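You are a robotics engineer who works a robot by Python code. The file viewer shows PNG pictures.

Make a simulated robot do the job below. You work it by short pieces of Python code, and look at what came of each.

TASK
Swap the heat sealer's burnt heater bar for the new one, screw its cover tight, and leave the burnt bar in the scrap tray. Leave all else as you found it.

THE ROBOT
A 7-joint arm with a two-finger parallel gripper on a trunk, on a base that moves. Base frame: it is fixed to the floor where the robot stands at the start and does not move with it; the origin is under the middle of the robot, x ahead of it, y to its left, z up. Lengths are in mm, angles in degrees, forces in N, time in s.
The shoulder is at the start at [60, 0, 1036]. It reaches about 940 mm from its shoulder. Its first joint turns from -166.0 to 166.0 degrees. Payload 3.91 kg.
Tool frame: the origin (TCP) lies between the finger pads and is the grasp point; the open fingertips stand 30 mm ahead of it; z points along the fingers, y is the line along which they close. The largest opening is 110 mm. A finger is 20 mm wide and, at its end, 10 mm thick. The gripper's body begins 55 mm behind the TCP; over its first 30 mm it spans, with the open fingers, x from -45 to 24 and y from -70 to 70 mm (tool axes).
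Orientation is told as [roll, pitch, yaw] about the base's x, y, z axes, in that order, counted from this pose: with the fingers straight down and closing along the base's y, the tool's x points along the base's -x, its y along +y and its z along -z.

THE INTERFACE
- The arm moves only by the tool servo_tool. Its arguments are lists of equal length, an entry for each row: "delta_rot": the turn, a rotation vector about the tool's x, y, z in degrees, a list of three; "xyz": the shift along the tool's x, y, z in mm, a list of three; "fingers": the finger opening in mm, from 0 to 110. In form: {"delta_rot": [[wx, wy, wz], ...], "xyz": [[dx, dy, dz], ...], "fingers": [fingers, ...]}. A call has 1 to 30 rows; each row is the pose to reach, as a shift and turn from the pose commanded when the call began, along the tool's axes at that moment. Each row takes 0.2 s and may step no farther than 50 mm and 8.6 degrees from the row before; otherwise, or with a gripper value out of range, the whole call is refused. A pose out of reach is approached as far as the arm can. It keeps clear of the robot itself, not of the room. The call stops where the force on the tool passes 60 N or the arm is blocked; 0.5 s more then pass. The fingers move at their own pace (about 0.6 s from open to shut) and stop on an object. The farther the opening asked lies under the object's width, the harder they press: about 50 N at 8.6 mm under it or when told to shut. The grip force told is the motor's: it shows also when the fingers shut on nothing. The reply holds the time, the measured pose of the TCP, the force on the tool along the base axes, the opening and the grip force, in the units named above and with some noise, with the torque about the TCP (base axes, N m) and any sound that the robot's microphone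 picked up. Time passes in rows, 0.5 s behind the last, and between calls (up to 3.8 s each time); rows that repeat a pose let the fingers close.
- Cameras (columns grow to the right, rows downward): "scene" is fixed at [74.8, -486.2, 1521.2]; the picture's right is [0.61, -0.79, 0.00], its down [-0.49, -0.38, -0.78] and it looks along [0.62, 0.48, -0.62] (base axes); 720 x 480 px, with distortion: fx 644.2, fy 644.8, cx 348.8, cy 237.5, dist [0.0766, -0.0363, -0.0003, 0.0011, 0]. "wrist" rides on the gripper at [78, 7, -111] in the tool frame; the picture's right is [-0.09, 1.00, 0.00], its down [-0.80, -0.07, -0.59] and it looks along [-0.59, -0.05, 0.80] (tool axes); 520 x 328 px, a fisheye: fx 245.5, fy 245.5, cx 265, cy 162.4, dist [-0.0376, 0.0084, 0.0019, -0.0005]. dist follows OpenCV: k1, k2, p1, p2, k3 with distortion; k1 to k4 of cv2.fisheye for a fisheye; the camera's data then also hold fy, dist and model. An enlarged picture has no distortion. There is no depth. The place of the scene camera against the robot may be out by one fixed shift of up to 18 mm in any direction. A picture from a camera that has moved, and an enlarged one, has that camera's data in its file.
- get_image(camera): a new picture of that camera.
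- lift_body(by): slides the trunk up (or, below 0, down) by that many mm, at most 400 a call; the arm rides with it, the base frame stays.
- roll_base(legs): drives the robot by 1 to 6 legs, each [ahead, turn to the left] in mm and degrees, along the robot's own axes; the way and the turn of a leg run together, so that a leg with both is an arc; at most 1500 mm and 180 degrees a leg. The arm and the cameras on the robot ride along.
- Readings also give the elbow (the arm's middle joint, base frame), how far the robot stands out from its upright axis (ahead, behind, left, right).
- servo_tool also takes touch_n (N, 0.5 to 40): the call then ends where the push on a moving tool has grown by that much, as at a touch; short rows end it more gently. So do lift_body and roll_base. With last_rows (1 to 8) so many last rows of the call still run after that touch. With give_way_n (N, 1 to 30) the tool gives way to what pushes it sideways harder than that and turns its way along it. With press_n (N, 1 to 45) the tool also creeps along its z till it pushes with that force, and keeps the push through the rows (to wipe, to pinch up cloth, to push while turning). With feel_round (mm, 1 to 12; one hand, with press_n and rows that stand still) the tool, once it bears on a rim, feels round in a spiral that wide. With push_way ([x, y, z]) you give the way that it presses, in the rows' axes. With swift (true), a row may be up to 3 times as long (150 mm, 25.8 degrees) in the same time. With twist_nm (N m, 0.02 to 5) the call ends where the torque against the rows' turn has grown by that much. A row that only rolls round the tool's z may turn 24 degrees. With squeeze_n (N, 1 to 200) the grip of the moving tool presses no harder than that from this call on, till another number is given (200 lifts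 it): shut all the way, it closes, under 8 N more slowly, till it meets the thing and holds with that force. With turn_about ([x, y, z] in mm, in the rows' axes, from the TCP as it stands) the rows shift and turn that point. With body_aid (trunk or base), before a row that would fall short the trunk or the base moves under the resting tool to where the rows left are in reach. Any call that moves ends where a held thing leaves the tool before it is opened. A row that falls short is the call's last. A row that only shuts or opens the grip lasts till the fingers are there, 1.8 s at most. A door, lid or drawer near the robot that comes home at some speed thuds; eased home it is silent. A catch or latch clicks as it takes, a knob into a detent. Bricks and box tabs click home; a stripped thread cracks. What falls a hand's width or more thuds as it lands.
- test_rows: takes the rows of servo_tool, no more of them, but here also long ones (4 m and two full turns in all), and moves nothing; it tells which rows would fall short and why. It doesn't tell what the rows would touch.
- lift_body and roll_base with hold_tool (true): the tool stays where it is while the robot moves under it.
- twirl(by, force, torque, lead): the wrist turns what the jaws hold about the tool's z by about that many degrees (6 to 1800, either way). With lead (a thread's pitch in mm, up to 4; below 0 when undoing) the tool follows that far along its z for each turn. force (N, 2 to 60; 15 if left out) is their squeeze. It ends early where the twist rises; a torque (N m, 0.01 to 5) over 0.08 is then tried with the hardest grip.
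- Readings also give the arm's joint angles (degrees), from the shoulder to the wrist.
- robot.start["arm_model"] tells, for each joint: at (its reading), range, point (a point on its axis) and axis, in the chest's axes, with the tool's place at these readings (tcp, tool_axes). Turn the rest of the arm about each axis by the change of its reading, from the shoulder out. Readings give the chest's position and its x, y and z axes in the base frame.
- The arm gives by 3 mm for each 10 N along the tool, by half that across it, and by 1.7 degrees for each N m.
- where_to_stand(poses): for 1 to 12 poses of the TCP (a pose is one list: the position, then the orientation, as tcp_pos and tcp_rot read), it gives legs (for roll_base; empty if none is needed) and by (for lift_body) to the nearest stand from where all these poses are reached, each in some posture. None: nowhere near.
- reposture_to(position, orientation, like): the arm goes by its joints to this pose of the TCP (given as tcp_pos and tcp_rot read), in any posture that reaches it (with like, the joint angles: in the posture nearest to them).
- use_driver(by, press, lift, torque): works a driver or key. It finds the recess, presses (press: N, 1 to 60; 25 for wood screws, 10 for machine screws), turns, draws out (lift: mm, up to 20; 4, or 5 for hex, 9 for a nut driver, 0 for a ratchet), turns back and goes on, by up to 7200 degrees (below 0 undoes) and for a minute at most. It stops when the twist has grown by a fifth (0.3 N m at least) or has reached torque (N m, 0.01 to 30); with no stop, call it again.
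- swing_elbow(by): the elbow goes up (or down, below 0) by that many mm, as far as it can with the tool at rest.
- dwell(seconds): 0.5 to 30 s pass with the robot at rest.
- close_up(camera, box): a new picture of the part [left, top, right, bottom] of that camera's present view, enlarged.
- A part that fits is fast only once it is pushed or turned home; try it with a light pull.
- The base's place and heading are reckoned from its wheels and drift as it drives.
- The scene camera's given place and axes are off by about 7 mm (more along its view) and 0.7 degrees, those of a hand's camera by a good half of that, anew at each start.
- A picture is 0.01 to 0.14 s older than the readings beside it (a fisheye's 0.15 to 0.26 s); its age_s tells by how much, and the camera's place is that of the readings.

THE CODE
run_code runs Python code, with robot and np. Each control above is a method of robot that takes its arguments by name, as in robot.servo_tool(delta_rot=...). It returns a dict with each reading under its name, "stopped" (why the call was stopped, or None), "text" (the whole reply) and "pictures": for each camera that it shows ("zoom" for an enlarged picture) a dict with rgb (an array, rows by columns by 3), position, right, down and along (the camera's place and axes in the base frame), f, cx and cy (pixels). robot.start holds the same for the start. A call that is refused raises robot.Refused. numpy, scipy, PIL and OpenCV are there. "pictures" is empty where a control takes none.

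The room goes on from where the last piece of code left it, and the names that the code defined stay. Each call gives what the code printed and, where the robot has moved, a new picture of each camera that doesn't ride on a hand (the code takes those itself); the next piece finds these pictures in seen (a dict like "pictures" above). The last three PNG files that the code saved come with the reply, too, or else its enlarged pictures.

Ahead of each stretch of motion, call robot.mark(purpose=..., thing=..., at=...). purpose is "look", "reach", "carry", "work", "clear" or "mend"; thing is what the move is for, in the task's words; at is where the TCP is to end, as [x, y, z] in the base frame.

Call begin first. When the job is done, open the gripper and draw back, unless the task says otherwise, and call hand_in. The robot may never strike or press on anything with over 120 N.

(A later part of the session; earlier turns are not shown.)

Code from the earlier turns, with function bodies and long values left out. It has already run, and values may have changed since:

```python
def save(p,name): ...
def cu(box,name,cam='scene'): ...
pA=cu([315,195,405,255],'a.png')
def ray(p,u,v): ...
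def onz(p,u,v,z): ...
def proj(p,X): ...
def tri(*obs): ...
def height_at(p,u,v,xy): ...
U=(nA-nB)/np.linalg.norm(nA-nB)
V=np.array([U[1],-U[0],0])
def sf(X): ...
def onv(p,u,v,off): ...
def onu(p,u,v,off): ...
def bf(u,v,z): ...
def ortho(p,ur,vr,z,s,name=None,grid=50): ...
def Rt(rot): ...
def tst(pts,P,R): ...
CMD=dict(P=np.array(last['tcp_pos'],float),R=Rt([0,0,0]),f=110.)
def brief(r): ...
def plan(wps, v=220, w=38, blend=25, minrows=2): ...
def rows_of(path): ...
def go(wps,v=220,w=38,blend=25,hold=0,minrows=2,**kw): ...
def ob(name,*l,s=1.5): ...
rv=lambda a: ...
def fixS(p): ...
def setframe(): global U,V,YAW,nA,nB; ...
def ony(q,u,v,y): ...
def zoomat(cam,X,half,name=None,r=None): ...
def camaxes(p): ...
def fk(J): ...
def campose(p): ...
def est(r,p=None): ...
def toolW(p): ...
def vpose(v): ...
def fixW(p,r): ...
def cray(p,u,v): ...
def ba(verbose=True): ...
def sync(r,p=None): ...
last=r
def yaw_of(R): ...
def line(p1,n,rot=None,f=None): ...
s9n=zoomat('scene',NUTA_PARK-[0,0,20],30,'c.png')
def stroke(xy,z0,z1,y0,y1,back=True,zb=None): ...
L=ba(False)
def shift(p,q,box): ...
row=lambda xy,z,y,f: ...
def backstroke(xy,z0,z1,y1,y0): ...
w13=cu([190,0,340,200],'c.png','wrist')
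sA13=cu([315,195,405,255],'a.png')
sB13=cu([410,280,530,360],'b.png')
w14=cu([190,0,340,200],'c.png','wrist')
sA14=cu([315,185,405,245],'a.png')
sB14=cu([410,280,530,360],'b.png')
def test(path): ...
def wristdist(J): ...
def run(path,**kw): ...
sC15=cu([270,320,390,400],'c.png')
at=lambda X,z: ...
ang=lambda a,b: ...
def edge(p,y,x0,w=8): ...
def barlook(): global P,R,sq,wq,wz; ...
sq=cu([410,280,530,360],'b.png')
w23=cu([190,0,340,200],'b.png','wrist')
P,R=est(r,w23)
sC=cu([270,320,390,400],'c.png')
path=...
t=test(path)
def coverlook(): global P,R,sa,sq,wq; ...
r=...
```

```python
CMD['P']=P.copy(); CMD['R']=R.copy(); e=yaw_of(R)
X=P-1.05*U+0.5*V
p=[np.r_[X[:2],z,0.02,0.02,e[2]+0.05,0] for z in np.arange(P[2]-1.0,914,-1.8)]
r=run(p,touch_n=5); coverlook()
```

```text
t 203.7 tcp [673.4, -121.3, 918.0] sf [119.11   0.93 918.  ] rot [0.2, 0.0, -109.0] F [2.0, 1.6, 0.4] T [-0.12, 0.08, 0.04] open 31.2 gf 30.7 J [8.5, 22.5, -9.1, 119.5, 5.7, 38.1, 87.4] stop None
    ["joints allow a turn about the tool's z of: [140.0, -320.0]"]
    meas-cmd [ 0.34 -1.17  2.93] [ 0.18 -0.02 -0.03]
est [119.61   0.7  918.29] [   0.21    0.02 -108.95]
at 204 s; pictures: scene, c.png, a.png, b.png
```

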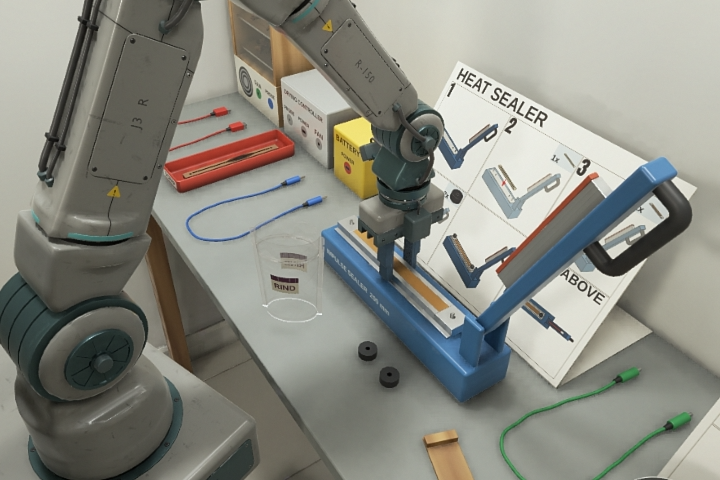

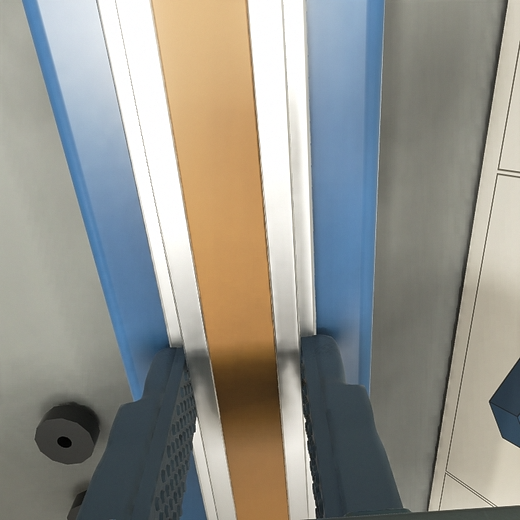

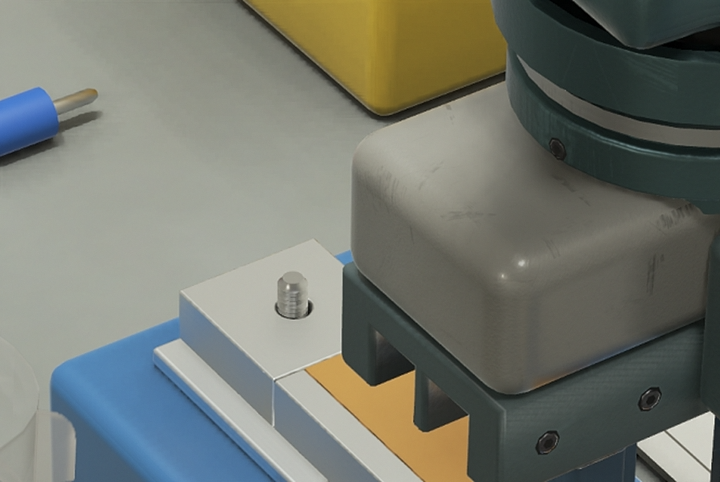

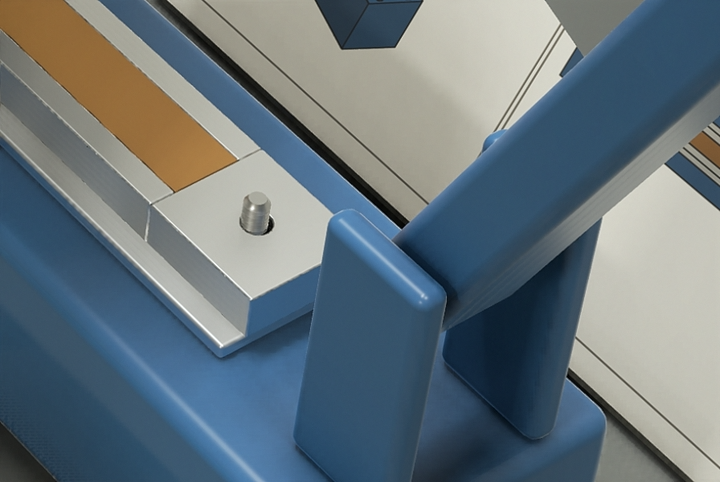

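```python
sN=cu([340,330,430,390],'c.png')
NA=onz(fixS(sC if False else s9n),365,243.5,834.6); print(sf(NA))
CMD['P']=bf(119.7,0.5,917.0); CMD['R']=Rt([0.12,0.02,-108.97])
robot.mark(purpose='clear',thing='cover',at=bf(120,0,955).tolist())
r=run(line(CMD['P'],1,f=44)); print(sf(est(r)[0]))
CMD['P']=(CMD['P']+est(r)[0])/2
robot.mark(purpose='reach',thing='far thumb nut of the cover',at=at(NA,851).tolist())
path=plan([(bf(119.7,0.5,955),YAW+1,44),(bf(70,-70,945),-45,40),(at(NA,905),-27,38),(at(NA,870),-24.8,38)],blend=20,v=180,w=41)
t=test(path); print(t)
if t.startswith('every'):
    r=run(path)
    wq=zoomat('wrist',NA-[0,0,4],50,'a.png'); P,R=est(r,wq); print(sf(P),yaw_of(R),proj(fixW(wq,r),NA))
    sq=cu([410,280,530,360],'b.png')
```

```text
[ 60.25 -91.39 834.6 ]
t 204.2 tcp [672.7, -121.7, 916.4] sf [118.51   0.4  916.4 ] rot [-0.1, 0.1, -109.1] F [0.5, 0.3, 1.1] T [-0.02, -0.02, -0.01] open 44.4 gf 0.0 J [8.6, 22.8, -9.1, 119.4, 5.8, 38.3, 87.4] stop None
    ['mean force: [0.12, 0.75, 0.38]', "joints allow a turn about the tool's z of: [140.0, -320.0]"]
    meas-cmd [-0.49 -1.1  -0.6 ] [-0.22  0.08 -0.13]
[118.95   0.48 916.65]
every row is in reach
t 207.5 tcp [566.0, -146.8, 869.8] sf [ 59.8  -92.17 869.8 ] rot [0.2, 0.3, -25.0] F [0.1, -0.5, 0.1] T [0.02, 0.04, -0.02] open 38.4 gf 0.0 J [29.9, 19.8, 4.8, 137.1, -3.6, 23.5, 2.7] stop None
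    ["joints allow a turn about the tool's z of: [240.0, -240.0]"]
    meas-cmd [-0.88 -0.17 -0.2 ] [ 0.2  0.3 -0.2]
[ 60.49 -91.86 870.35] [  0.17   0.31 -24.96] [262.68 287.04]
at 207 s; pictures: scene, c.png, a.png, b.png
```

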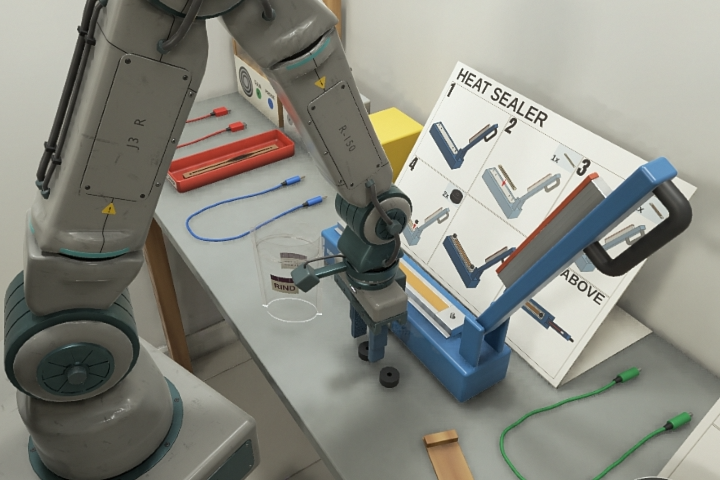

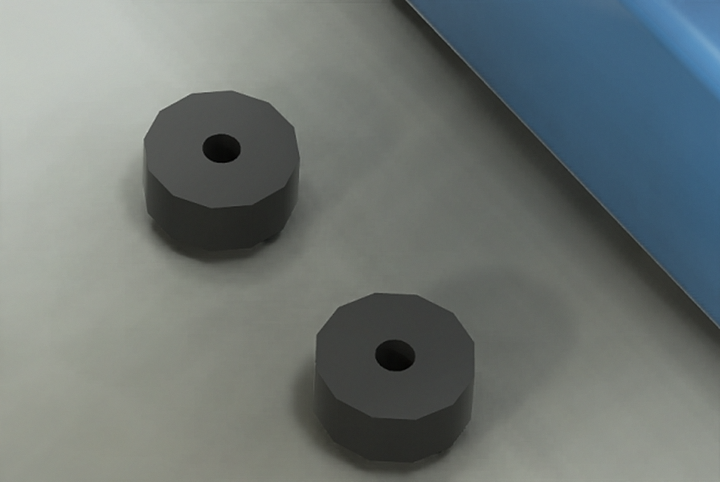

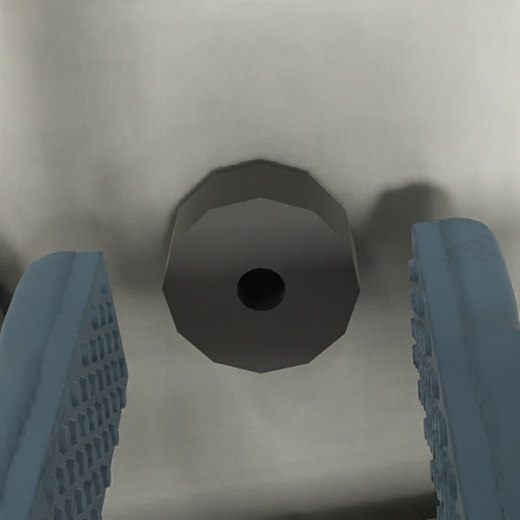

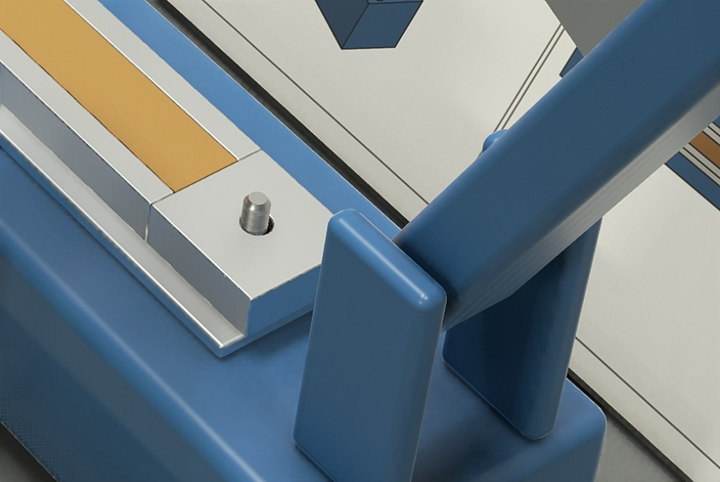

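```python
NA2=onz(fixW(wq,last),261.5,289.5,834.6)
CMD['P']=P.copy(); CMD['R']=Rt([0.15,0.25,-24.95])
r=run(line(at(NA2,851.8),5,rot=[0,0,-24.9],f=34),touch_n=4)
r=run(line(CMD['P'],1,f=0),squeeze_n=28)
wN=cu([215,85,305,175],'a.png','wrist'); P,R=est(r,wN); print(sf(P),yaw_of(R),proj(toolW(wN),[0,0,P[2]-834.6]))
```

```text
t 208.8 tcp [566.8, -146.3, 850.7] sf [ 60.54 -91.58 850.7 ] rot [0.0, -0.2, -24.5] F [0.5, -0.6, 0.3] T [0.05, 0.01, 0.06] open 35.4 gf 0.2 J [29.0, 22.8, 3.9, 137.6, -4.5, 19.6, 3.3] stop None
    ["joints allow a turn about the tool's z of: [240.0, -240.0]"]
    meas-cmd [-0.32  0.67 -1.1 ] [ 0.  -0.2  0.4]
t 209.7 tcp [566.7, -146.2, 850.7] sf [ 60.6 -91.7 850.7] rot [0.0, -0.3, -24.5] F [-1.1, 0.2, 0.1] T [0.02, -0.01, 0.02] open 25.5 gf 24.3 J [29.0, 22.8, 3.9, 137.6, -4.5, 19.6, 3.3] stop None
    ['mean force: [0.16, -0.35, -0.15]', "joints allow a turn about the tool's z of: [240.0, -240.0]"]
    meas-cmd [-0.42  0.77 -1.1 ] [ 0.  -0.3  0.4]
[ 60.6  -91.47 851.32] [  0.    -0.19 -24.55] [255.08 341.86]
at 210 s; pictures: scene, a.png
```

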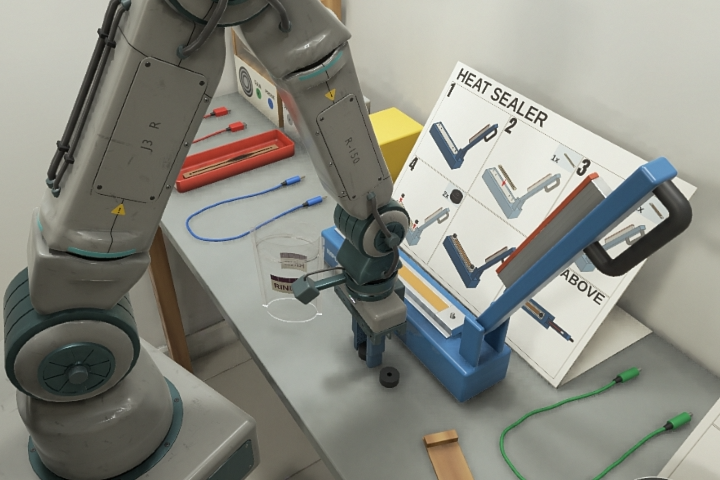

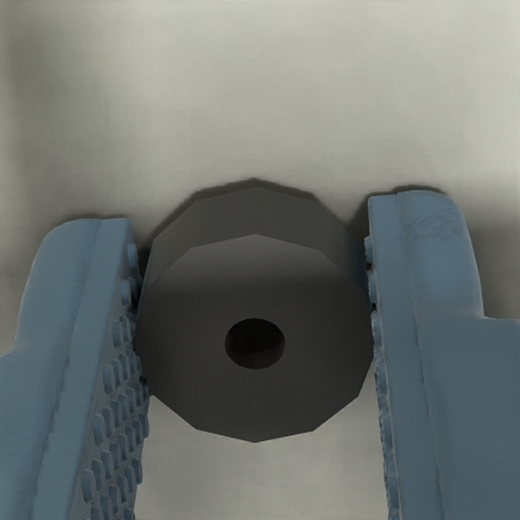

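```python
CMD['P']=P.copy(); CMD['R']=Rt([0.0,-0.15,-24.6])
robot.mark(purpose='carry',thing='far thumb nut of the cover',at=bf(240.1,0,934).tolist())
path=plan([(at(P,945),-18,0),(bf(140,-18,975),8,0),(bf(240.1,0,972),32,0),(bf(240.1,0,942),35,0)],blend=22,v=170,w=41)
t=test(path); print(t)
if t.startswith('every'):
    r=run(path)
    wq=cu([215,75,305,175],'a.png','wrist'); P,R=est(r,wq); print(sf(P),yaw_of(R))
    sa=cu([315,185,405,245],'b.png')
    print(proj(fixW(wq,r),[L['plA'],L['cvA'],L['smA'],L['smA2']]), proj(fixS(sa),bf(240.1,0,P[2]-16.7)))
```

```text
every row is in reach
t 212.5 tcp [714.2, -6.6, 940.7] sf [240.85   1.86 940.7 ] rot [-0.2, 0.2, 34.7] F [0.5, -0.3, 0.1] T [0.0, -0.02, 0.02] open 25.5 gf 24.1 J [17.3, 23.8, 20.2, 113.8, -11.8, 44.6, -25.0] stop None
    ["joints allow a turn about the tool's z of: [260.0, -190.0]"]
    meas-cmd [ 2.   0.1 -1.3] [-0.2  0.2 -0.3]
[239.96   1.66 941.25] [-0.12  0.29 34.71]
[[452.59 205.82]
 [429.24 268.34]
 [271.42  93.5 ]
 [103.7  239.28]] [293.59 195.13]
at 213 s; pictures: scene, a.png, b.png
```

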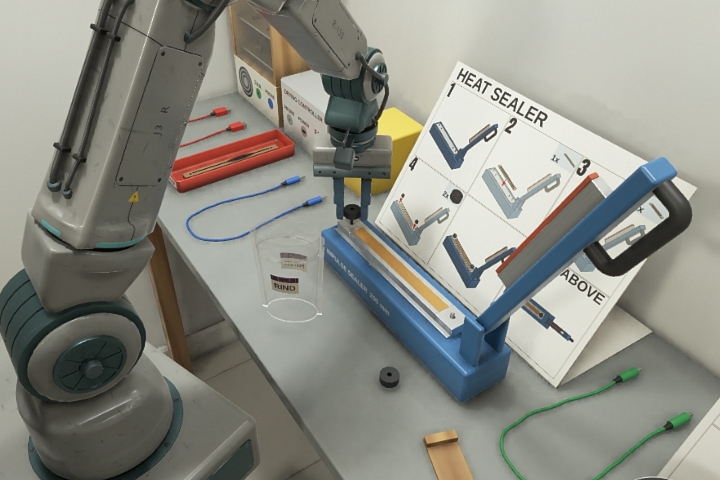

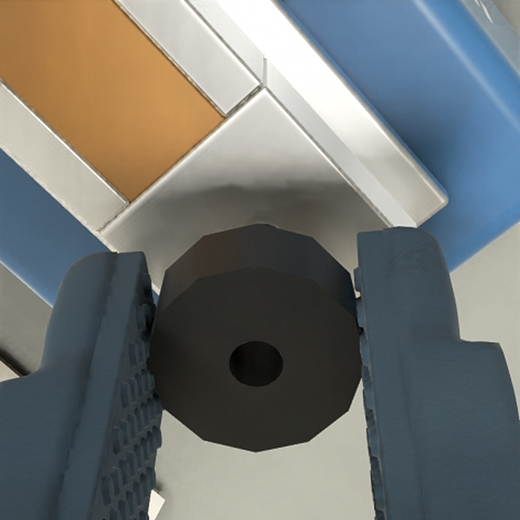

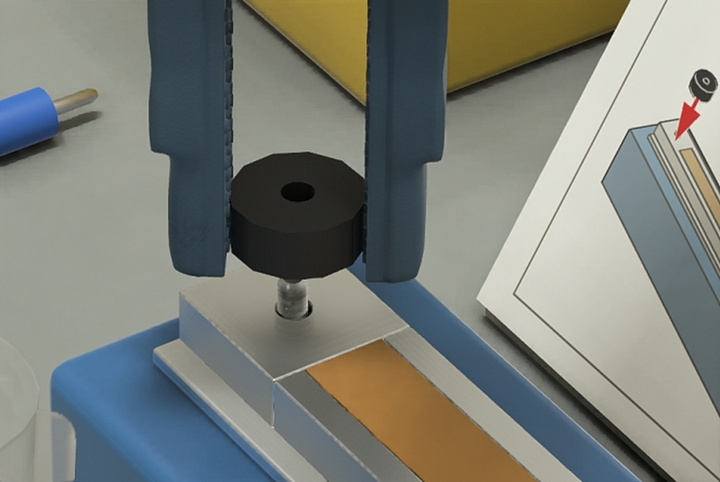

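```python
a=sf(onz(fixS(sa),297.5,192,P[2]-16.7)); b=sf(P)+(sf(L['plA'])-sf(onz(fixW(wq,last),448,201,885.2))); print(a,b)
c=(a+b+sf(P))/3
CMD['P']=bf(c[0],c[1],P[2]); CMD['R']=Rt([-0.08,0.18,34.8])
p=[row(bf(240.15,0,0),z,35,0) for z in np.arange(P[2]-0.8,930.5,-1.2)]
r=run(p,touch_n=4)
wq=cu([215,75,305,175],'a.png','wrist'); P,R=est(r,wq); print(sf(P),yaw_of(R))
sa=cu([315,185,405,245],'b.png')
```

```text
[240.43   1.15 924.55] [241.03   1.62 941.23]
t 214.8 tcp [713.5, -8.6, 933.0] sf [238.73   1.85 933.  ] rot [0.0, -0.3, 34.7] F [-0.8, -0.1, 0.2] T [0.0, 0.01, -0.02] open 25.2 gf 29.7 J [17.4, 24.2, 20.1, 114.7, -11.8, 42.8, -25.0] stop stopped in row 9: the force on the tool changed by as much as was asked; the commanded pose now lies on the row's line, as far along as the tool got
    ["joints allow a turn about the tool's z of: [260.0, -190.0]", "stopped in row 9: the force on the tool changed by as much as was asked; the commanded pose now lies on the row's line, as far along as the tool got"]
    meas-cmd [ 1.28 -1.95  2.15] [ 0.  -0.3 -0.3]
[239.19   0.65 933.89] [-0.03 -0.27 34.69]
at 215 s; pictures: scene, a.png, b.png
```

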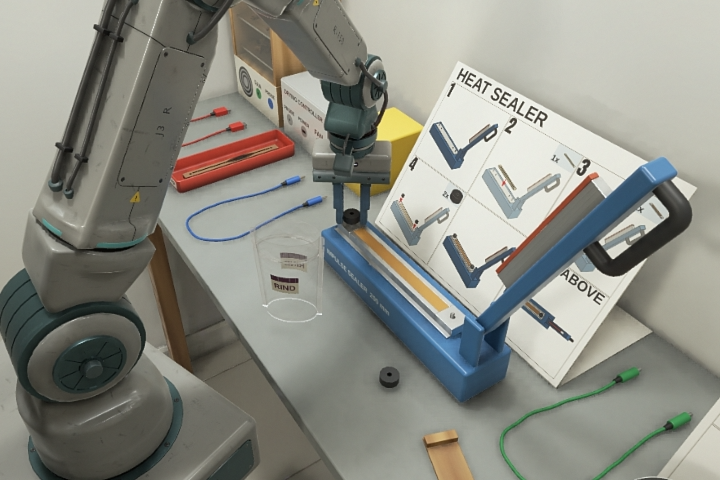

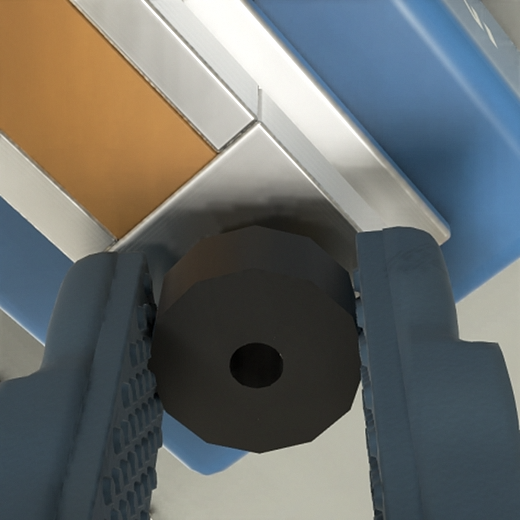

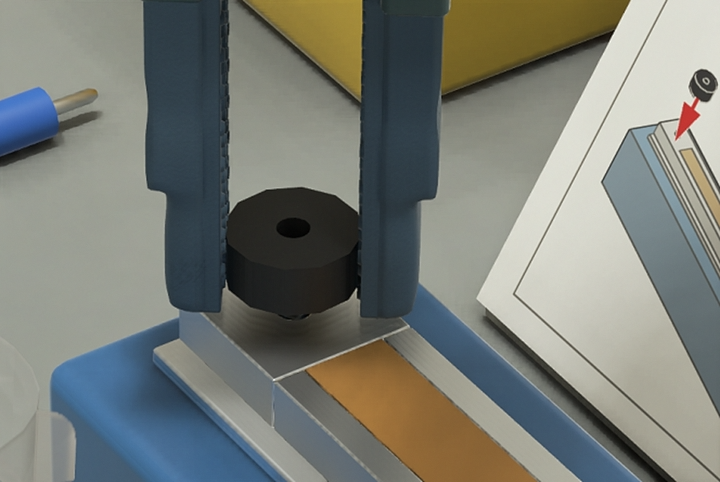

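```python
sa0=sa
CMD['P']=bf(239.8,0.35,933.7); CMD['R']=Rt([-0.02,-0.2,34.75]); xyA=bf(240.15,0,0)
robot.mark(purpose='work',thing='far thumb nut of the cover',at=bf(240.1,0,930).tolist())
def turnrows(xy,z0,z1,y0,y1,f,step=23):
    n=int(np.ceil(abs(y1-y0)/step+1)); wt=np.ones(n); wt[0]=0.6; wt[-1]=0.4; e=np.cumsum(wt)/wt.sum()
    return [row(xy,z0+(z1-z0)*k,y0+(y1-y0)*k,f) for k in e]
p=[row(xyA,932.4,30,0)]+turnrows(xyA,932.2,931.6,30,-165,0,step=20)
print(test(p))
r=run(p,twist_nm=0.4)
wq=cu([215,75,305,175],'a.png','wrist'); P,R=est(r,wq); print(sf(P),yaw_of(R))
sa=cu([315,185,405,245],'b.png'); print(shift(sa0,sa,(268,210,318,246)))
```

```text
every row is in reach
t 217.7 tcp [712.3, -8.3, 933.0] sf [238.62   0.62 933.  ] rot [0.0, -0.1, -164.8] F [1.3, 0.4, 2.6] T [0.06, -0.12, 0.03] open 24.2 gf 29.2 J [-20.6, 25.2, -25.9, 114.6, 15.6, 43.6, 150.2] stop None
    ["joints allow a turn about the tool's z of: [60.0, -360.0]"]
    meas-cmd [ 0.08 -1.65  1.4 ] [ 0.  -0.1  0.2]
[239.39  -0.47 932.81] [   0.01   -0.08 -164.85]
[-0.07  2.13  0.99]
at 218 s; pictures: scene, a.png, b.png
```

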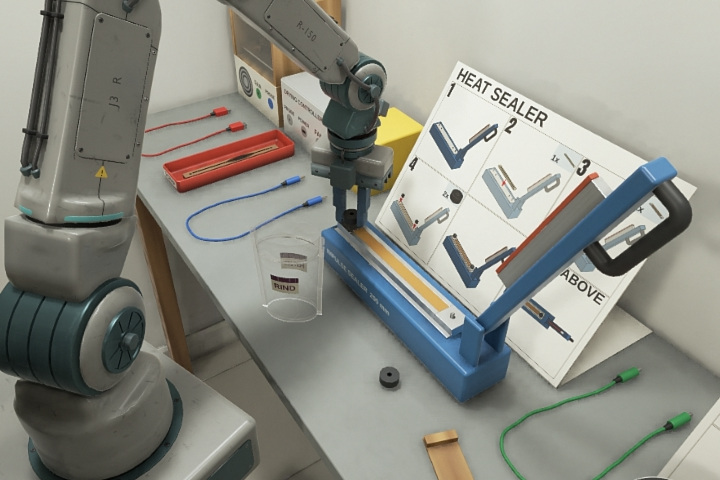

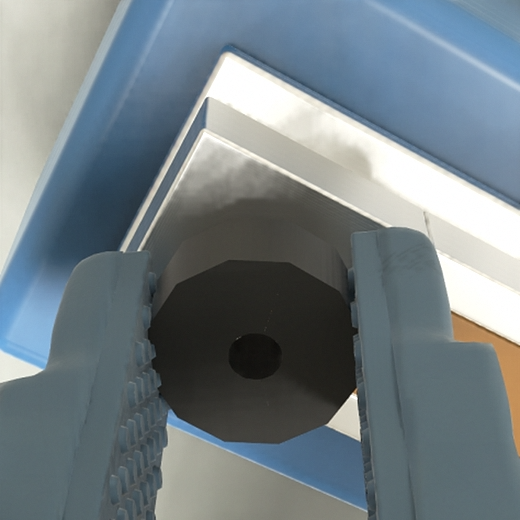

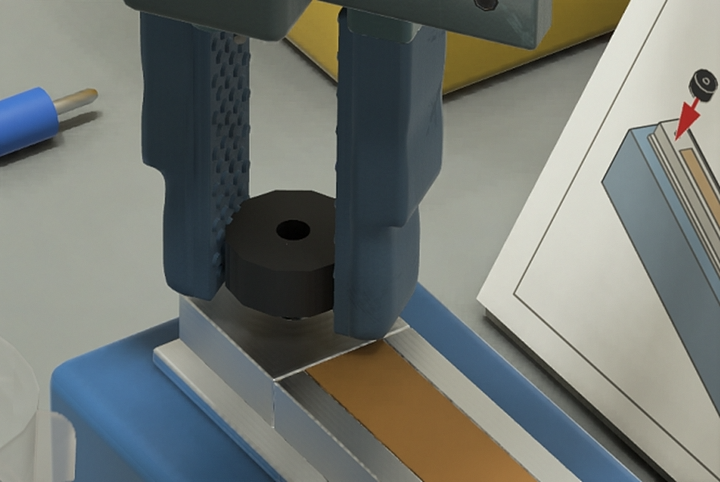

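```python
zz=934.5; tA=200
def regrip(xy,z,y1,y0): return [row(xy,CMD['P'][2],y1,35)]+turnrows(xy,CMD['P'][2],z,y1,y0,35)+[row(xy,z,y0,0)]
for k in range(5):
    r=run(regrip(xyA,zz,-165,45))
    r=run(turnrows(xyA,zz,zz-0.58,45,-165,0),twist_nm=0.3); zz-=0.58; tA+=210
    sa=cu([315,185,405,245],'b.png'); print(tA,shift(sa0,sa,(268,210,318,246)))
    if r['stopped']: break
wq=cu([215,75,305,175],'a.png','wrist'); P,R=est(r,wq); print(sf(P),yaw_of(R))
```

```text
t 221.6 tcp [711.0, -8.8, 934.8] sf [237.72  -0.44 934.8 ] rot [0.0, 0.0, 45.2] F [0.5, -0.4, -0.2] T [0.03, 0.02, 0.01] open 25.9 gf 24.0 J [19.0, 24.4, 22.1, 114.6, -13.0, 43.4, -34.6] stop None
    ["joints allow a turn about the tool's z of: [270.0, -180.0]"]
    meas-cmd [-1.22 -2.15  0.3 ] [0.  0.  0.2]
t 224.2 tcp [714.5, -6.3, 935.1] sf [241.23   2.04 935.1 ] rot [0.0, 0.3, -165.1] F [6.3, 1.6, 0.8] T [0.11, -0.1, -0.02] open 25.9 gf 24.2 J [-20.6, 25.0, -25.9, 114.4, 15.7, 43.7, 150.4] stop None
    ["joints allow a turn about the tool's z of: [60.0, -360.0]"]
    meas-cmd [2.28 0.35 1.18] [ 0.   0.3 -0.1]
410 [-0.18  4.63  0.97]
t 228.2 tcp [712.3, -6.3, 934.3] sf [240.51  -0.04 934.3 ] rot [0.2, 0.1, 45.5] F [2.8, -0.6, 0.5] T [0.05, 0.08, -0.05] open 25.8 gf 24.0 J [17.3, 24.2, 20.0, 114.4, -11.7, 43.5, -35.9] stop None
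    ["joints allow a turn about the tool's z of: [270.0, -180.0]"]
    meas-cmd [0.08 0.35 0.38] [0.2 0.1 0.5]
t 230.8 tcp [715.1, -5.9, 933.3] sf [241.81   2.48 933.3 ] rot [0.0, 0.1, -164.9] F [4.5, 2.6, 0.3] T [0.11, -0.1, 0.02] open 25.8 gf 23.9 J [-20.9, 25.2, -26.2, 114.3, 15.7, 43.8, 150.1] stop None
    ["joints allow a turn about the tool's z of: [60.0, -360.0]"]
    meas-cmd [ 2.88  0.75 -0.04] [0.  0.1 0.1]
620 [-0.18  6.97  0.99]
t 235.8 tcp [711.6, -8.3, 932.7] sf [238.39  -0.04 932.7 ] rot [0.1, 0.3, 45.5] F [0.0, -0.4, 0.1] T [-0.02, -0.02, -0.04] open 23.9 gf 28.9 J [17.2, 24.4, 20.0, 114.3, -11.9, 43.6, -35.7] stop None
    ["joints allow a turn about the tool's z of: [270.0, -180.0]"]
    meas-cmd [-0.62 -1.65 -0.64] [0.1 0.3 0.5]
t 238.3 tcp [713.7, -6.2, 932.6] sf [241.06   1.25 932.6 ] rot [0.0, 0.2, -164.8] F [4.4, 1.0, -0.1] T [0.01, -0.31, 0.03] open 23.8 gf 29.2 J [-20.8, 25.2, -26.1, 114.5, 16.0, 43.5, 149.9] stop None
    ["joints allow a turn about the tool's z of: [60.0, -360.0]"]
    meas-cmd [ 1.48  0.45 -0.16] [0.  0.2 0.2]
830 [-0.17  9.36  0.97]
t 242.9 tcp [712.0, -6.8, 932.3] sf [239.94  -0.16 932.3 ] rot [0.0, 0.1, 45.5] F [3.4, -1.2, -0.7] T [0.0, 0.0, -0.01] open 25.7 gf 23.9 J [17.2, 24.3, 20.1, 114.6, -12.0, 43.1, -35.6] stop None
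    ["joints allow a turn about the tool's z of: [270.0, -180.0]"]
    meas-cmd [-0.22 -0.15 -0.46] [0.  0.1 0.5]
t 245.5 tcp [713.6, -6.6, 931.7] sf [240.65   1.29 931.7 ] rot [-0.1, 0.3, -165.1] F [5.0, 0.6, 0.3] T [0.01, -0.13, 0.0] open 25.6 gf 24.2 J [-22.2, 25.5, -27.9, 114.6, 17.3, 43.5, 149.0] stop None
    ["joints allow a turn about the tool's z of: [60.0, -360.0]"]
    meas-cmd [ 1.38  0.05 -0.48] [-0.1  0.3 -0.1]
1040 [-0.13 11.86  0.99]
t 249.5 tcp [711.9, -8.9, 932.6] sf [237.92   0.44 932.6 ] rot [0.1, 0.1, 45.2] F [4.7, -2.5, 0.0] T [0.03, 0.07, -0.03] open 25.6 gf 23.8 J [16.1, 24.2, 18.7, 114.6, -11.0, 43.0, -36.2] stop None
    ["joints allow a turn about the tool's z of: [270.0, -180.0]"]
    meas-cmd [-0.32 -2.25  0.42] [0.1 0.1 0.2]
t 252.1 tcp [714.5, -6.1, 931.7] sf [241.42   1.98 931.7 ] rot [-0.1, 0.3, -164.7] F [6.0, 1.2, 0.2] T [0.03, -0.15, 0.01] open 25.6 gf 24.3 J [-23.0, 25.7, -29.0, 114.6, 18.0, 43.6, 147.9] stop None
    ["joints allow a turn about the tool's z of: [60.0, -360.0]"]
    meas-cmd [2.28 0.55 0.1 ] [-0.1  0.3  0.3]
1250 [-0.15 14.29  0.98]
[239.87   1.7  932.27] [  -0.1     0.34 -164.71]
at 252 s; pictures: scene, b.png, a.png
```

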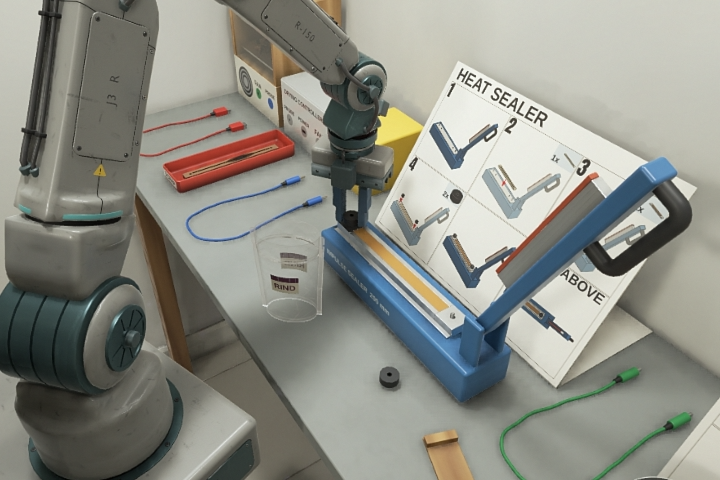

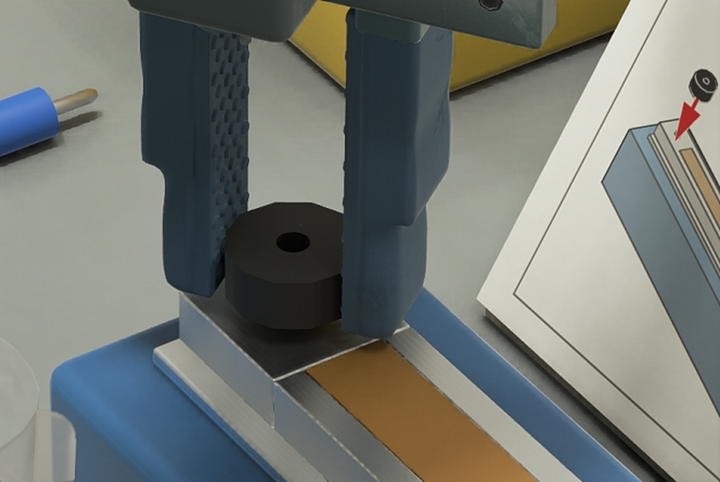

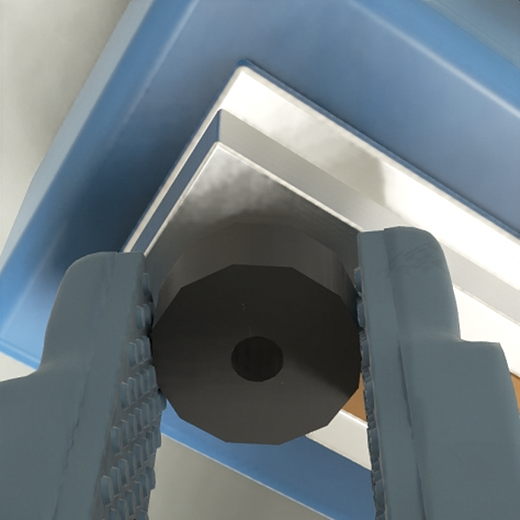

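```python
CMD['P']=CMD['P']+np.array([-0.5,0,0])
r=run(regrip(xyA,zz,-165,85),squeeze_n=200)
ys=[75,55,35,15,-5,-25,-45,-62,-76,-86]+list(np.arange(-93,-168,-6))
r=run([row(xyA,zz-(85-y)/360,y,0) for y in ys],twist_nm=0.35)
sa=cu([315,195,405,255],'b.png'); print(shift(pA,sa,(268,146,318,182)),shift(pA,sa,(40,280,150,420)))
wq=cu([215,75,305,175],'a.png','wrist'); P,R=est(r,wq); print(sf(P),yaw_of(R))
```

```text
t 256.0 tcp [712.1, -8.0, 931.8] sf [238.84   0.33 931.8 ] rot [0.1, 0.3, 85.1] F [2.3, 0.0, 0.4] T [-0.02, 0.0, 0.04] open 23.6 gf 50.1 J [24.0, 25.9, 28.7, 114.5, -18.0, 44.0, -70.0] stop None
    ["joints allow a turn about the tool's z of: [310.0, -140.0]"]
    meas-cmd [-0.12 -1.35  0.2 ] [0.1 0.3 0.1]
t 260.8 tcp [712.3, -7.6, 931.3] sf [239.28   0.39 931.3 ] rot [-0.1, 0.2, -139.5] F [0.7, 1.3, 0.3] T [0.0, -0.13, -0.15] open 23.6 gf 50.1 J [-19.4, 25.2, -24.4, 114.6, 15.2, 43.1, 125.2] stop stopped in row 20: the torque grew by the amount asked; the commanded pose is now the measured one
    ["joints allow a turn about the tool's z of: [90.0, -360.0]", 'stopped in row 20: the torque grew by the amount asked; the commanded pose is now the measured one']
    meas-cmd [ 0.08 -0.95  0.39] [-0.1  0.2 25.5]
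[0.11 0.05 0.98] [0.1  0.01 0.97]
[240.22   0.28 931.1 ] [  -0.06    0.2  -139.46]
at 261 s; pictures: scene, b.png, a.png
```

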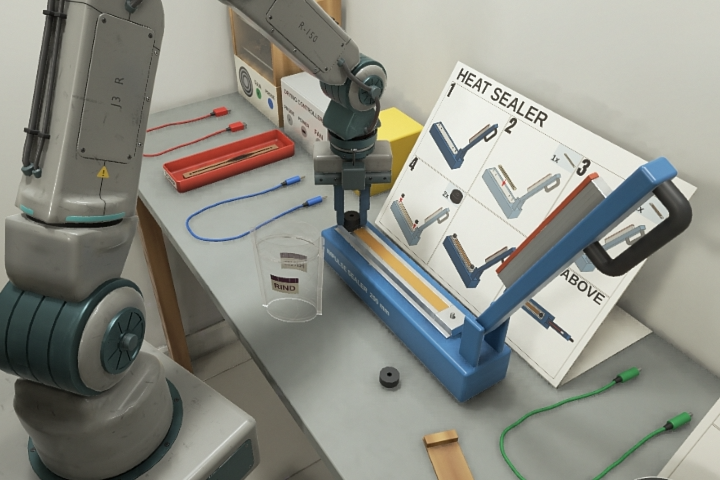

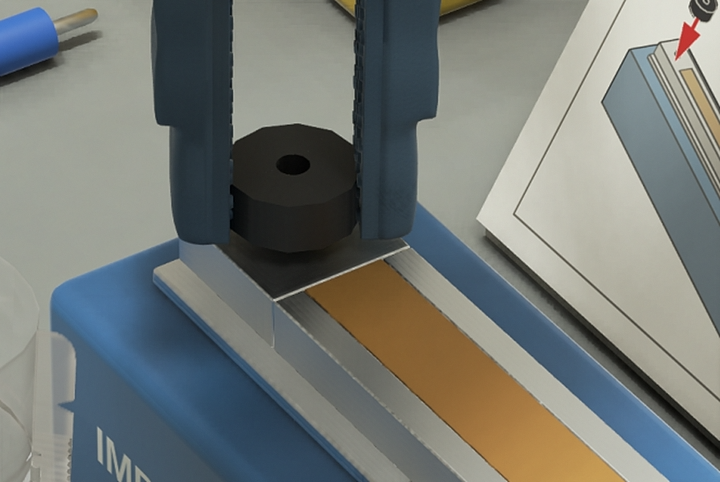

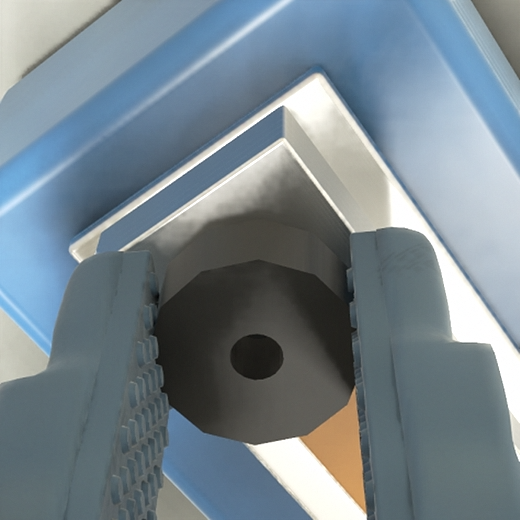

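```python
sync(last,wq); e=yaw_of(CMD['R']); wq0=wq; sa1=sa
r=run([np.r_[CMD['P'],e[0],e[1],e[2]-k*1.0,0] for k in range(1,13)],twist_nm=0.6)
sa=cu([315,195,405,255],'b.png'); print(shift(pA,sa,(268,146,318,182)),shift(pA,sa,(40,280,150,420)))
wq=cu([215,75,305,175],'a.png','wrist'); P,R=est(r,wq); print(sf(P),yaw_of(R))
```

```text
t 264.7 tcp [712.3, -6.7, 931.5] sf [240.13   0.1  931.5 ] rot [-0.2, 0.0, -149.8] F [0.0, -0.1, -0.3] T [-0.24, 0.0, 0.54] open 24.1 gf 49.6 J [-21.4, 25.7, -27.0, 114.5, 16.8, 43.5, 134.1] stop None
    ["joints allow a turn about the tool's z of: [80.0, -360.0]"]
    meas-cmd [-0.2  -0.02  0.4 ] [-0.14 -0.2   1.66]
[-0.03  0.05  0.99] [0.1  0.01 0.97]
[240.4    0.53 931.05] [  -0.15    0.03 -149.8 ]
at 265 s; pictures: scene, b.png, a.png
```

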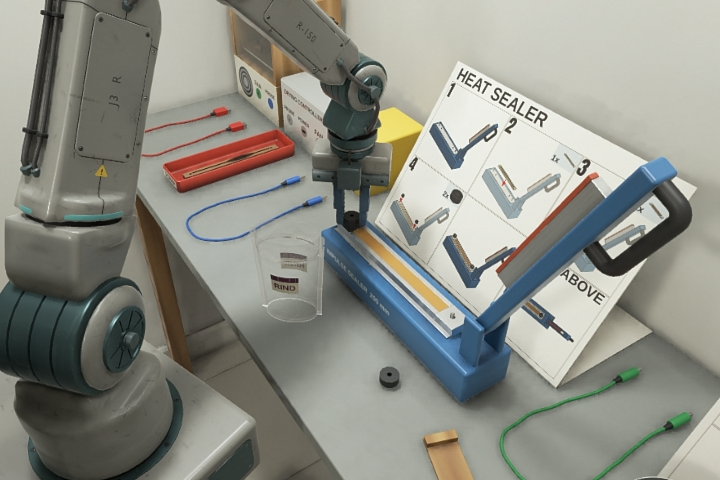

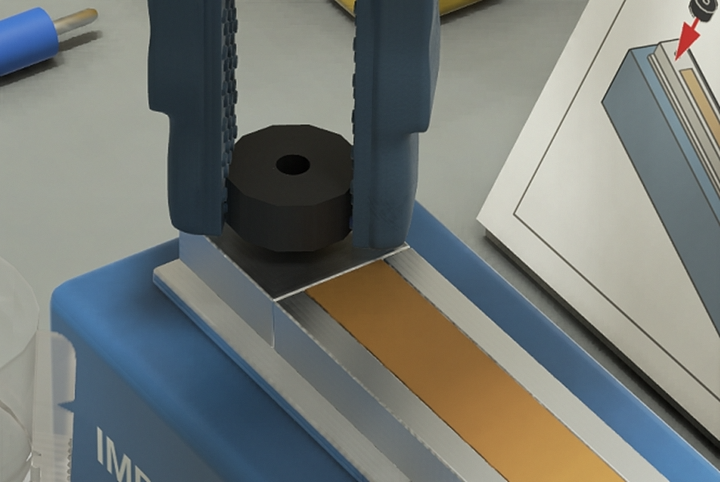

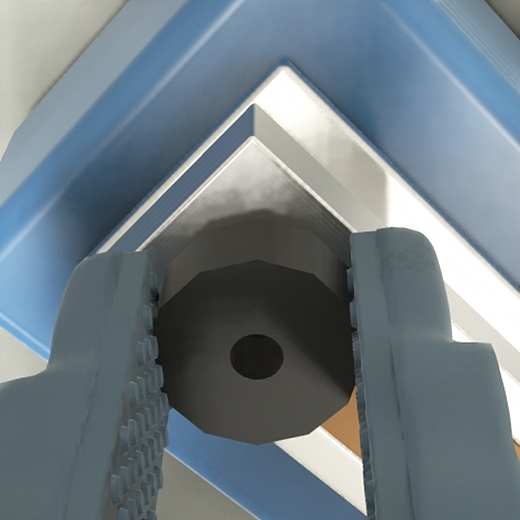

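```python
robot.mark(purpose='clear',thing='far thumb nut of the cover',at=bf(240,0,965).tolist())
r=run(line(CMD['P'],1,f=38))
Pe,Re=est(r); CMD['P']=(CMD['P']+Pe)/2; CMD['R']=Re
NB=onz(fixS(sN),395,355.5,834.6); print(sf(NB))
robot.mark(purpose='reach',thing='near thumb nut of the cover',at=at(NB,851).tolist())
path=plan([(bf(240,0,972),-148,38),(bf(125,-15,972),-112,38),(at(NB,935),-70,38),(at(NB,870),YAW+45,38)],blend=24,v=190,w=41)
t=test(path); print(t)
if t.startswith('every'):
    r=run(path)
    wq=zoomat('wrist',NB-[0,0,4],50,'a.png'); P,R=est(r,wq); print(sf(P),yaw_of(R),proj(fixW(wq,r),NB))
    sa=cu([315,195,405,255],'b.png')
```

```text
t 265.3 tcp [712.4, -6.6, 931.5] sf [240.26   0.16 931.5 ] rot [-0.2, 0.0, -151.0] F [0.0, -0.2, 0.7] T [0.04, 0.02, 0.01] open 38.1 gf 0.0 J [-21.6, 25.8, -27.2, 114.5, 17.0, 43.6, 135.2] stop None
    ['mean force: [-0.09, -0.63, 0.15]', "joints allow a turn about the tool's z of: [80.0, -360.0]"]
    meas-cmd [-0.1   0.08  0.4 ] [-0.14 -0.2   0.46]
[  7.41 -92.9  834.6 ]
every row is in reach
t 268.5 tcp [548.8, -196.2, 869.7] sf [  7.49 -92.22 869.7 ] rot [0.0, -0.1, -64.1] F [0.6, 0.8, 0.6] T [-0.01, -0.03, 0.0] open 38.1 gf 0.0 J [19.8, 21.5, -16.5, 135.7, 14.6, 24.3, 15.5] stop None
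    ["joints allow a turn about the tool's z of: [210.0, -270.0]"]
    meas-cmd [ 0.67 -0.15 -0.3 ] [ 0.   -0.1   0.04]
[  6.84 -93.02 869.06] [ -0.    -0.07 -64.15] [261.87 289.39]
at 268 s; pictures: scene, a.png, b.png
```

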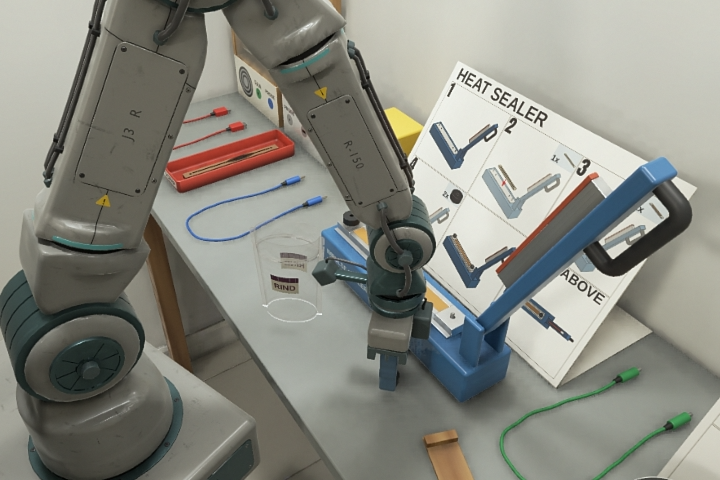

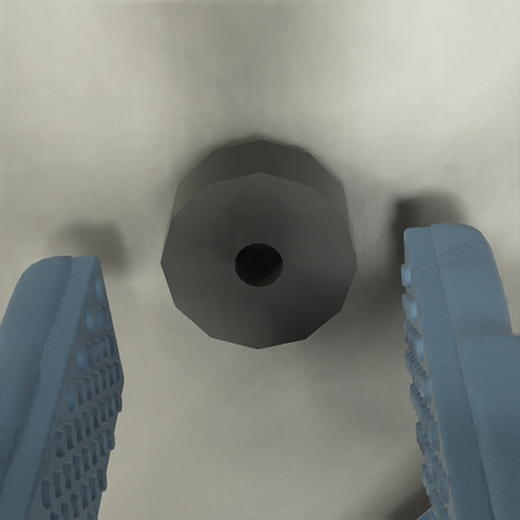

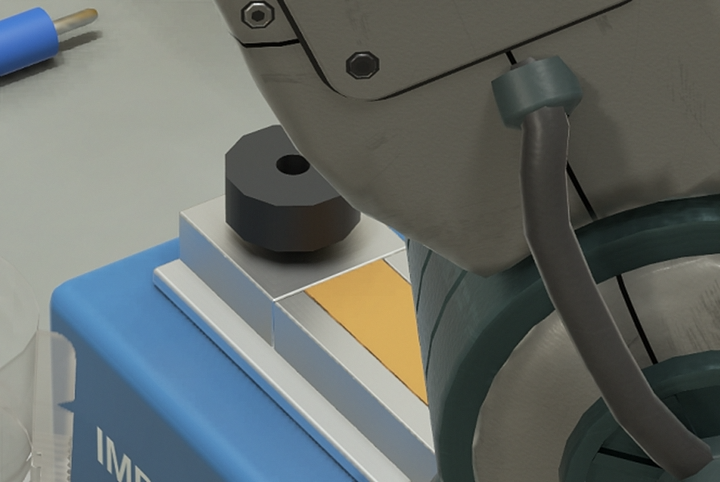

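```python
wq2=zoomat('wrist',NB-[0,0,4],50,'a.png'); print(wq['position'],wq2['position'],wq2['age_s']); P,R=est(last,wq2); print(sf(P),proj(fixW(wq2,last),NB))
sq=cu([340,340,430,400],'b.png'); print(proj(fixS(sq),[P+R@np.array([10,-29,30]),P+R@np.array([-10,-29,30]),NB]))
```

```text
[ 519.6 -123.1  980.5] [ 519.6 -123.1  980.5] 0.187
[  6.84 -93.02 869.06] [261.87 289.39]
[[308.35 390.97]
 [431.78 411.98]
 [395.32 276.85]]
at 268 s; pictures: a.png, b.png
```

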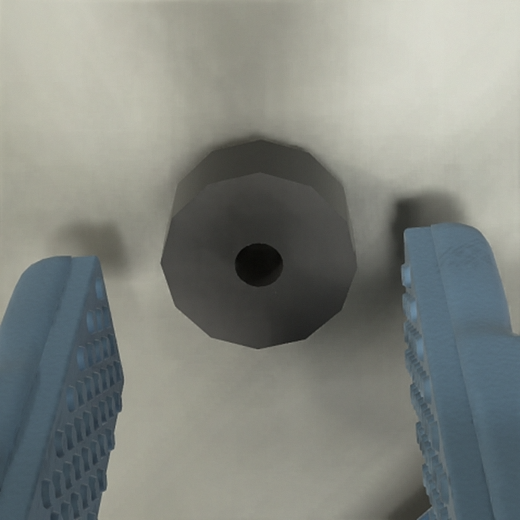

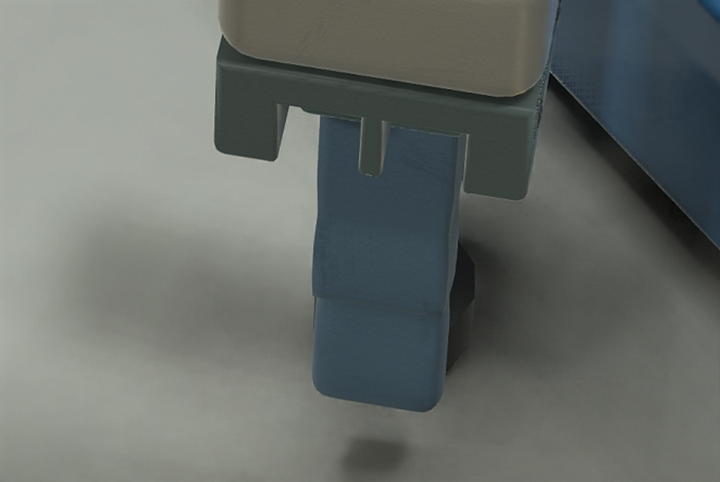

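```python
print(R.T@(onz(fixW(wq2,last),259,264.5,834.6)-P))
CMD['P']=P+[0,0,0.8]; CMD['R']=R.copy()
X=at(P+R@np.array([1.8,0.1,0]),851.8)
r=run(line(X,5,rot=[0,0,YAW+45],f=34),touch_n=4)
wN=cu([215,85,305,175],'a.png','wrist'); P,R=est(r,wN); print(sf(P),yaw_of(R),proj(toolW(wN),[0,0,P[2]-834.6]))
```

```text
[ 4.16  0.5  34.46]
t 269.8 tcp [548.5, -195.5, 853.1] sf [  8.06 -92.73 853.1 ] rot [0.1, -0.2, -64.0] F [0.2, 0.6, 0.0] T [0.03, 0.01, 0.0] open 35.2 gf 0.1 J [21.3, 23.9, -14.6, 136.2, 16.4, 21.2, 13.8] stop None
    ["joints allow a turn about the tool's z of: [210.0, -270.0]"]
    meas-cmd [ 1.37 -0.61  1.3 ] [ 0.1  -0.2   0.14]
[  7.91 -93.07 852.47] [  0.09  -0.19 -63.97] [255.27 336.32]
at 270 s; pictures: scene, a.png
```

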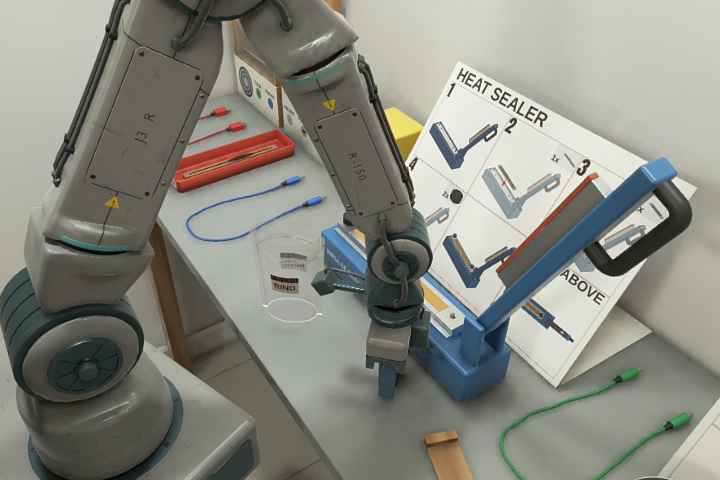

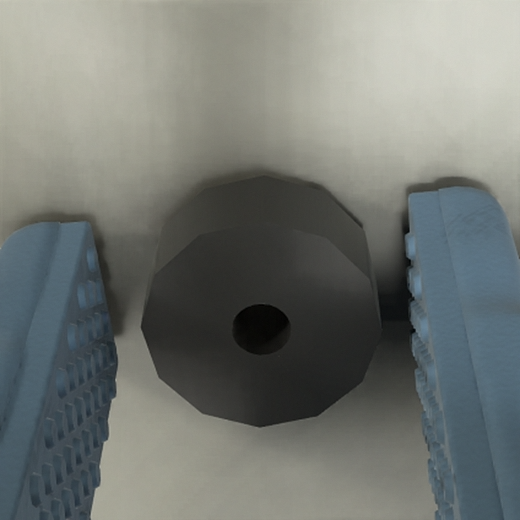

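```python
CMD['P']=P.copy(); CMD['R']=Rt([0.07,-0.15,-64.0])
X=P+R@np.array([0.8,0.5,0.3])
r=run(np.vstack([line(X,1,f=31),line(X,1,f=0)]),squeeze_n=28)
wN=cu([215,85,305,175],'c.png','wrist'); P,R=est(r,wN); dB=P[2]-834.6; print(sf(P),yaw_of(R),proj(toolW(wN),[0,0,dB]))
CMD['P']=(CMD['P']+P)/2
robot.mark(purpose='carry',thing='near thumb nut of the cover',at=bf(0,0,934).tolist())
path=plan([(at(P,950),YAW+45,0),(bf(12,-45,966),YAW+45,0),(bf(0,0,964),YAW+45,0),(bf(0,0,943),YAW+45,0)],blend=20,v=150)
t=test(path); print(t)
if t.startswith('every') and 22<r['opening']<27:
    r=run(path)
    wq=cu([215,75,305,175],'a.png','wrist'); P,R=est(r,wq); print(sf(P),yaw_of(R))
    sq=cu([410,280,530,360],'b.png')
    print(proj(fixW(wq,r),[L['plB'],L['cvB'],L['smB'],L['amB']]), proj(fixS(sq),bf(0,0,P[2]-dB)))
```

```text
t 270.9 tcp [547.7, -195.7, 850.8] sf [  7.6  -93.42 850.8 ] rot [0.1, -0.2, -64.0] F [-0.4, 0.6, 0.0] T [-0.01, -0.01, 0.0] open 24.5 gf 23.9 J [21.2, 24.0, -14.5, 136.3, 16.5, 21.0, 13.9] stop None
    ["joints allow a turn about the tool's z of: [210.0, -270.0]"]
    meas-cmd [-0.53 -1.11 -1.37] [ 0.03 -0.05 -0.  ]
[  8.76 -93.92 851.01] [  0.08  -0.2  -63.98] [255.03 343.36]
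every row is in reach
t 273.1 tcp [632.2, -232.0, 942.7] sf [  1.02  -1.69 942.7 ] rot [0.1, -0.2, -64.0] F [0.4, 0.4, 0.3] T [-0.01, 0.01, 0.01] open 24.1 gf 24.1 J [15.5, 21.8, -19.7, 116.7, 10.5, 43.0, 22.3] stop None
    ["joints allow a turn about the tool's z of: [200.0, -260.0]"]
    meas-cmd [-1.26  1.52 -0.3 ] [ 0.1  -0.2   0.14]
[  0.3   -1.47 942.45] [  0.04  -0.19 -64.  ]
[[ 86.39 217.76]
 [107.76 279.22]
 [253.56 105.21]
 [294.3  135.92]] [268.3  127.13]
at 273 s; pictures: scene, c.png, a.png, b.png
```

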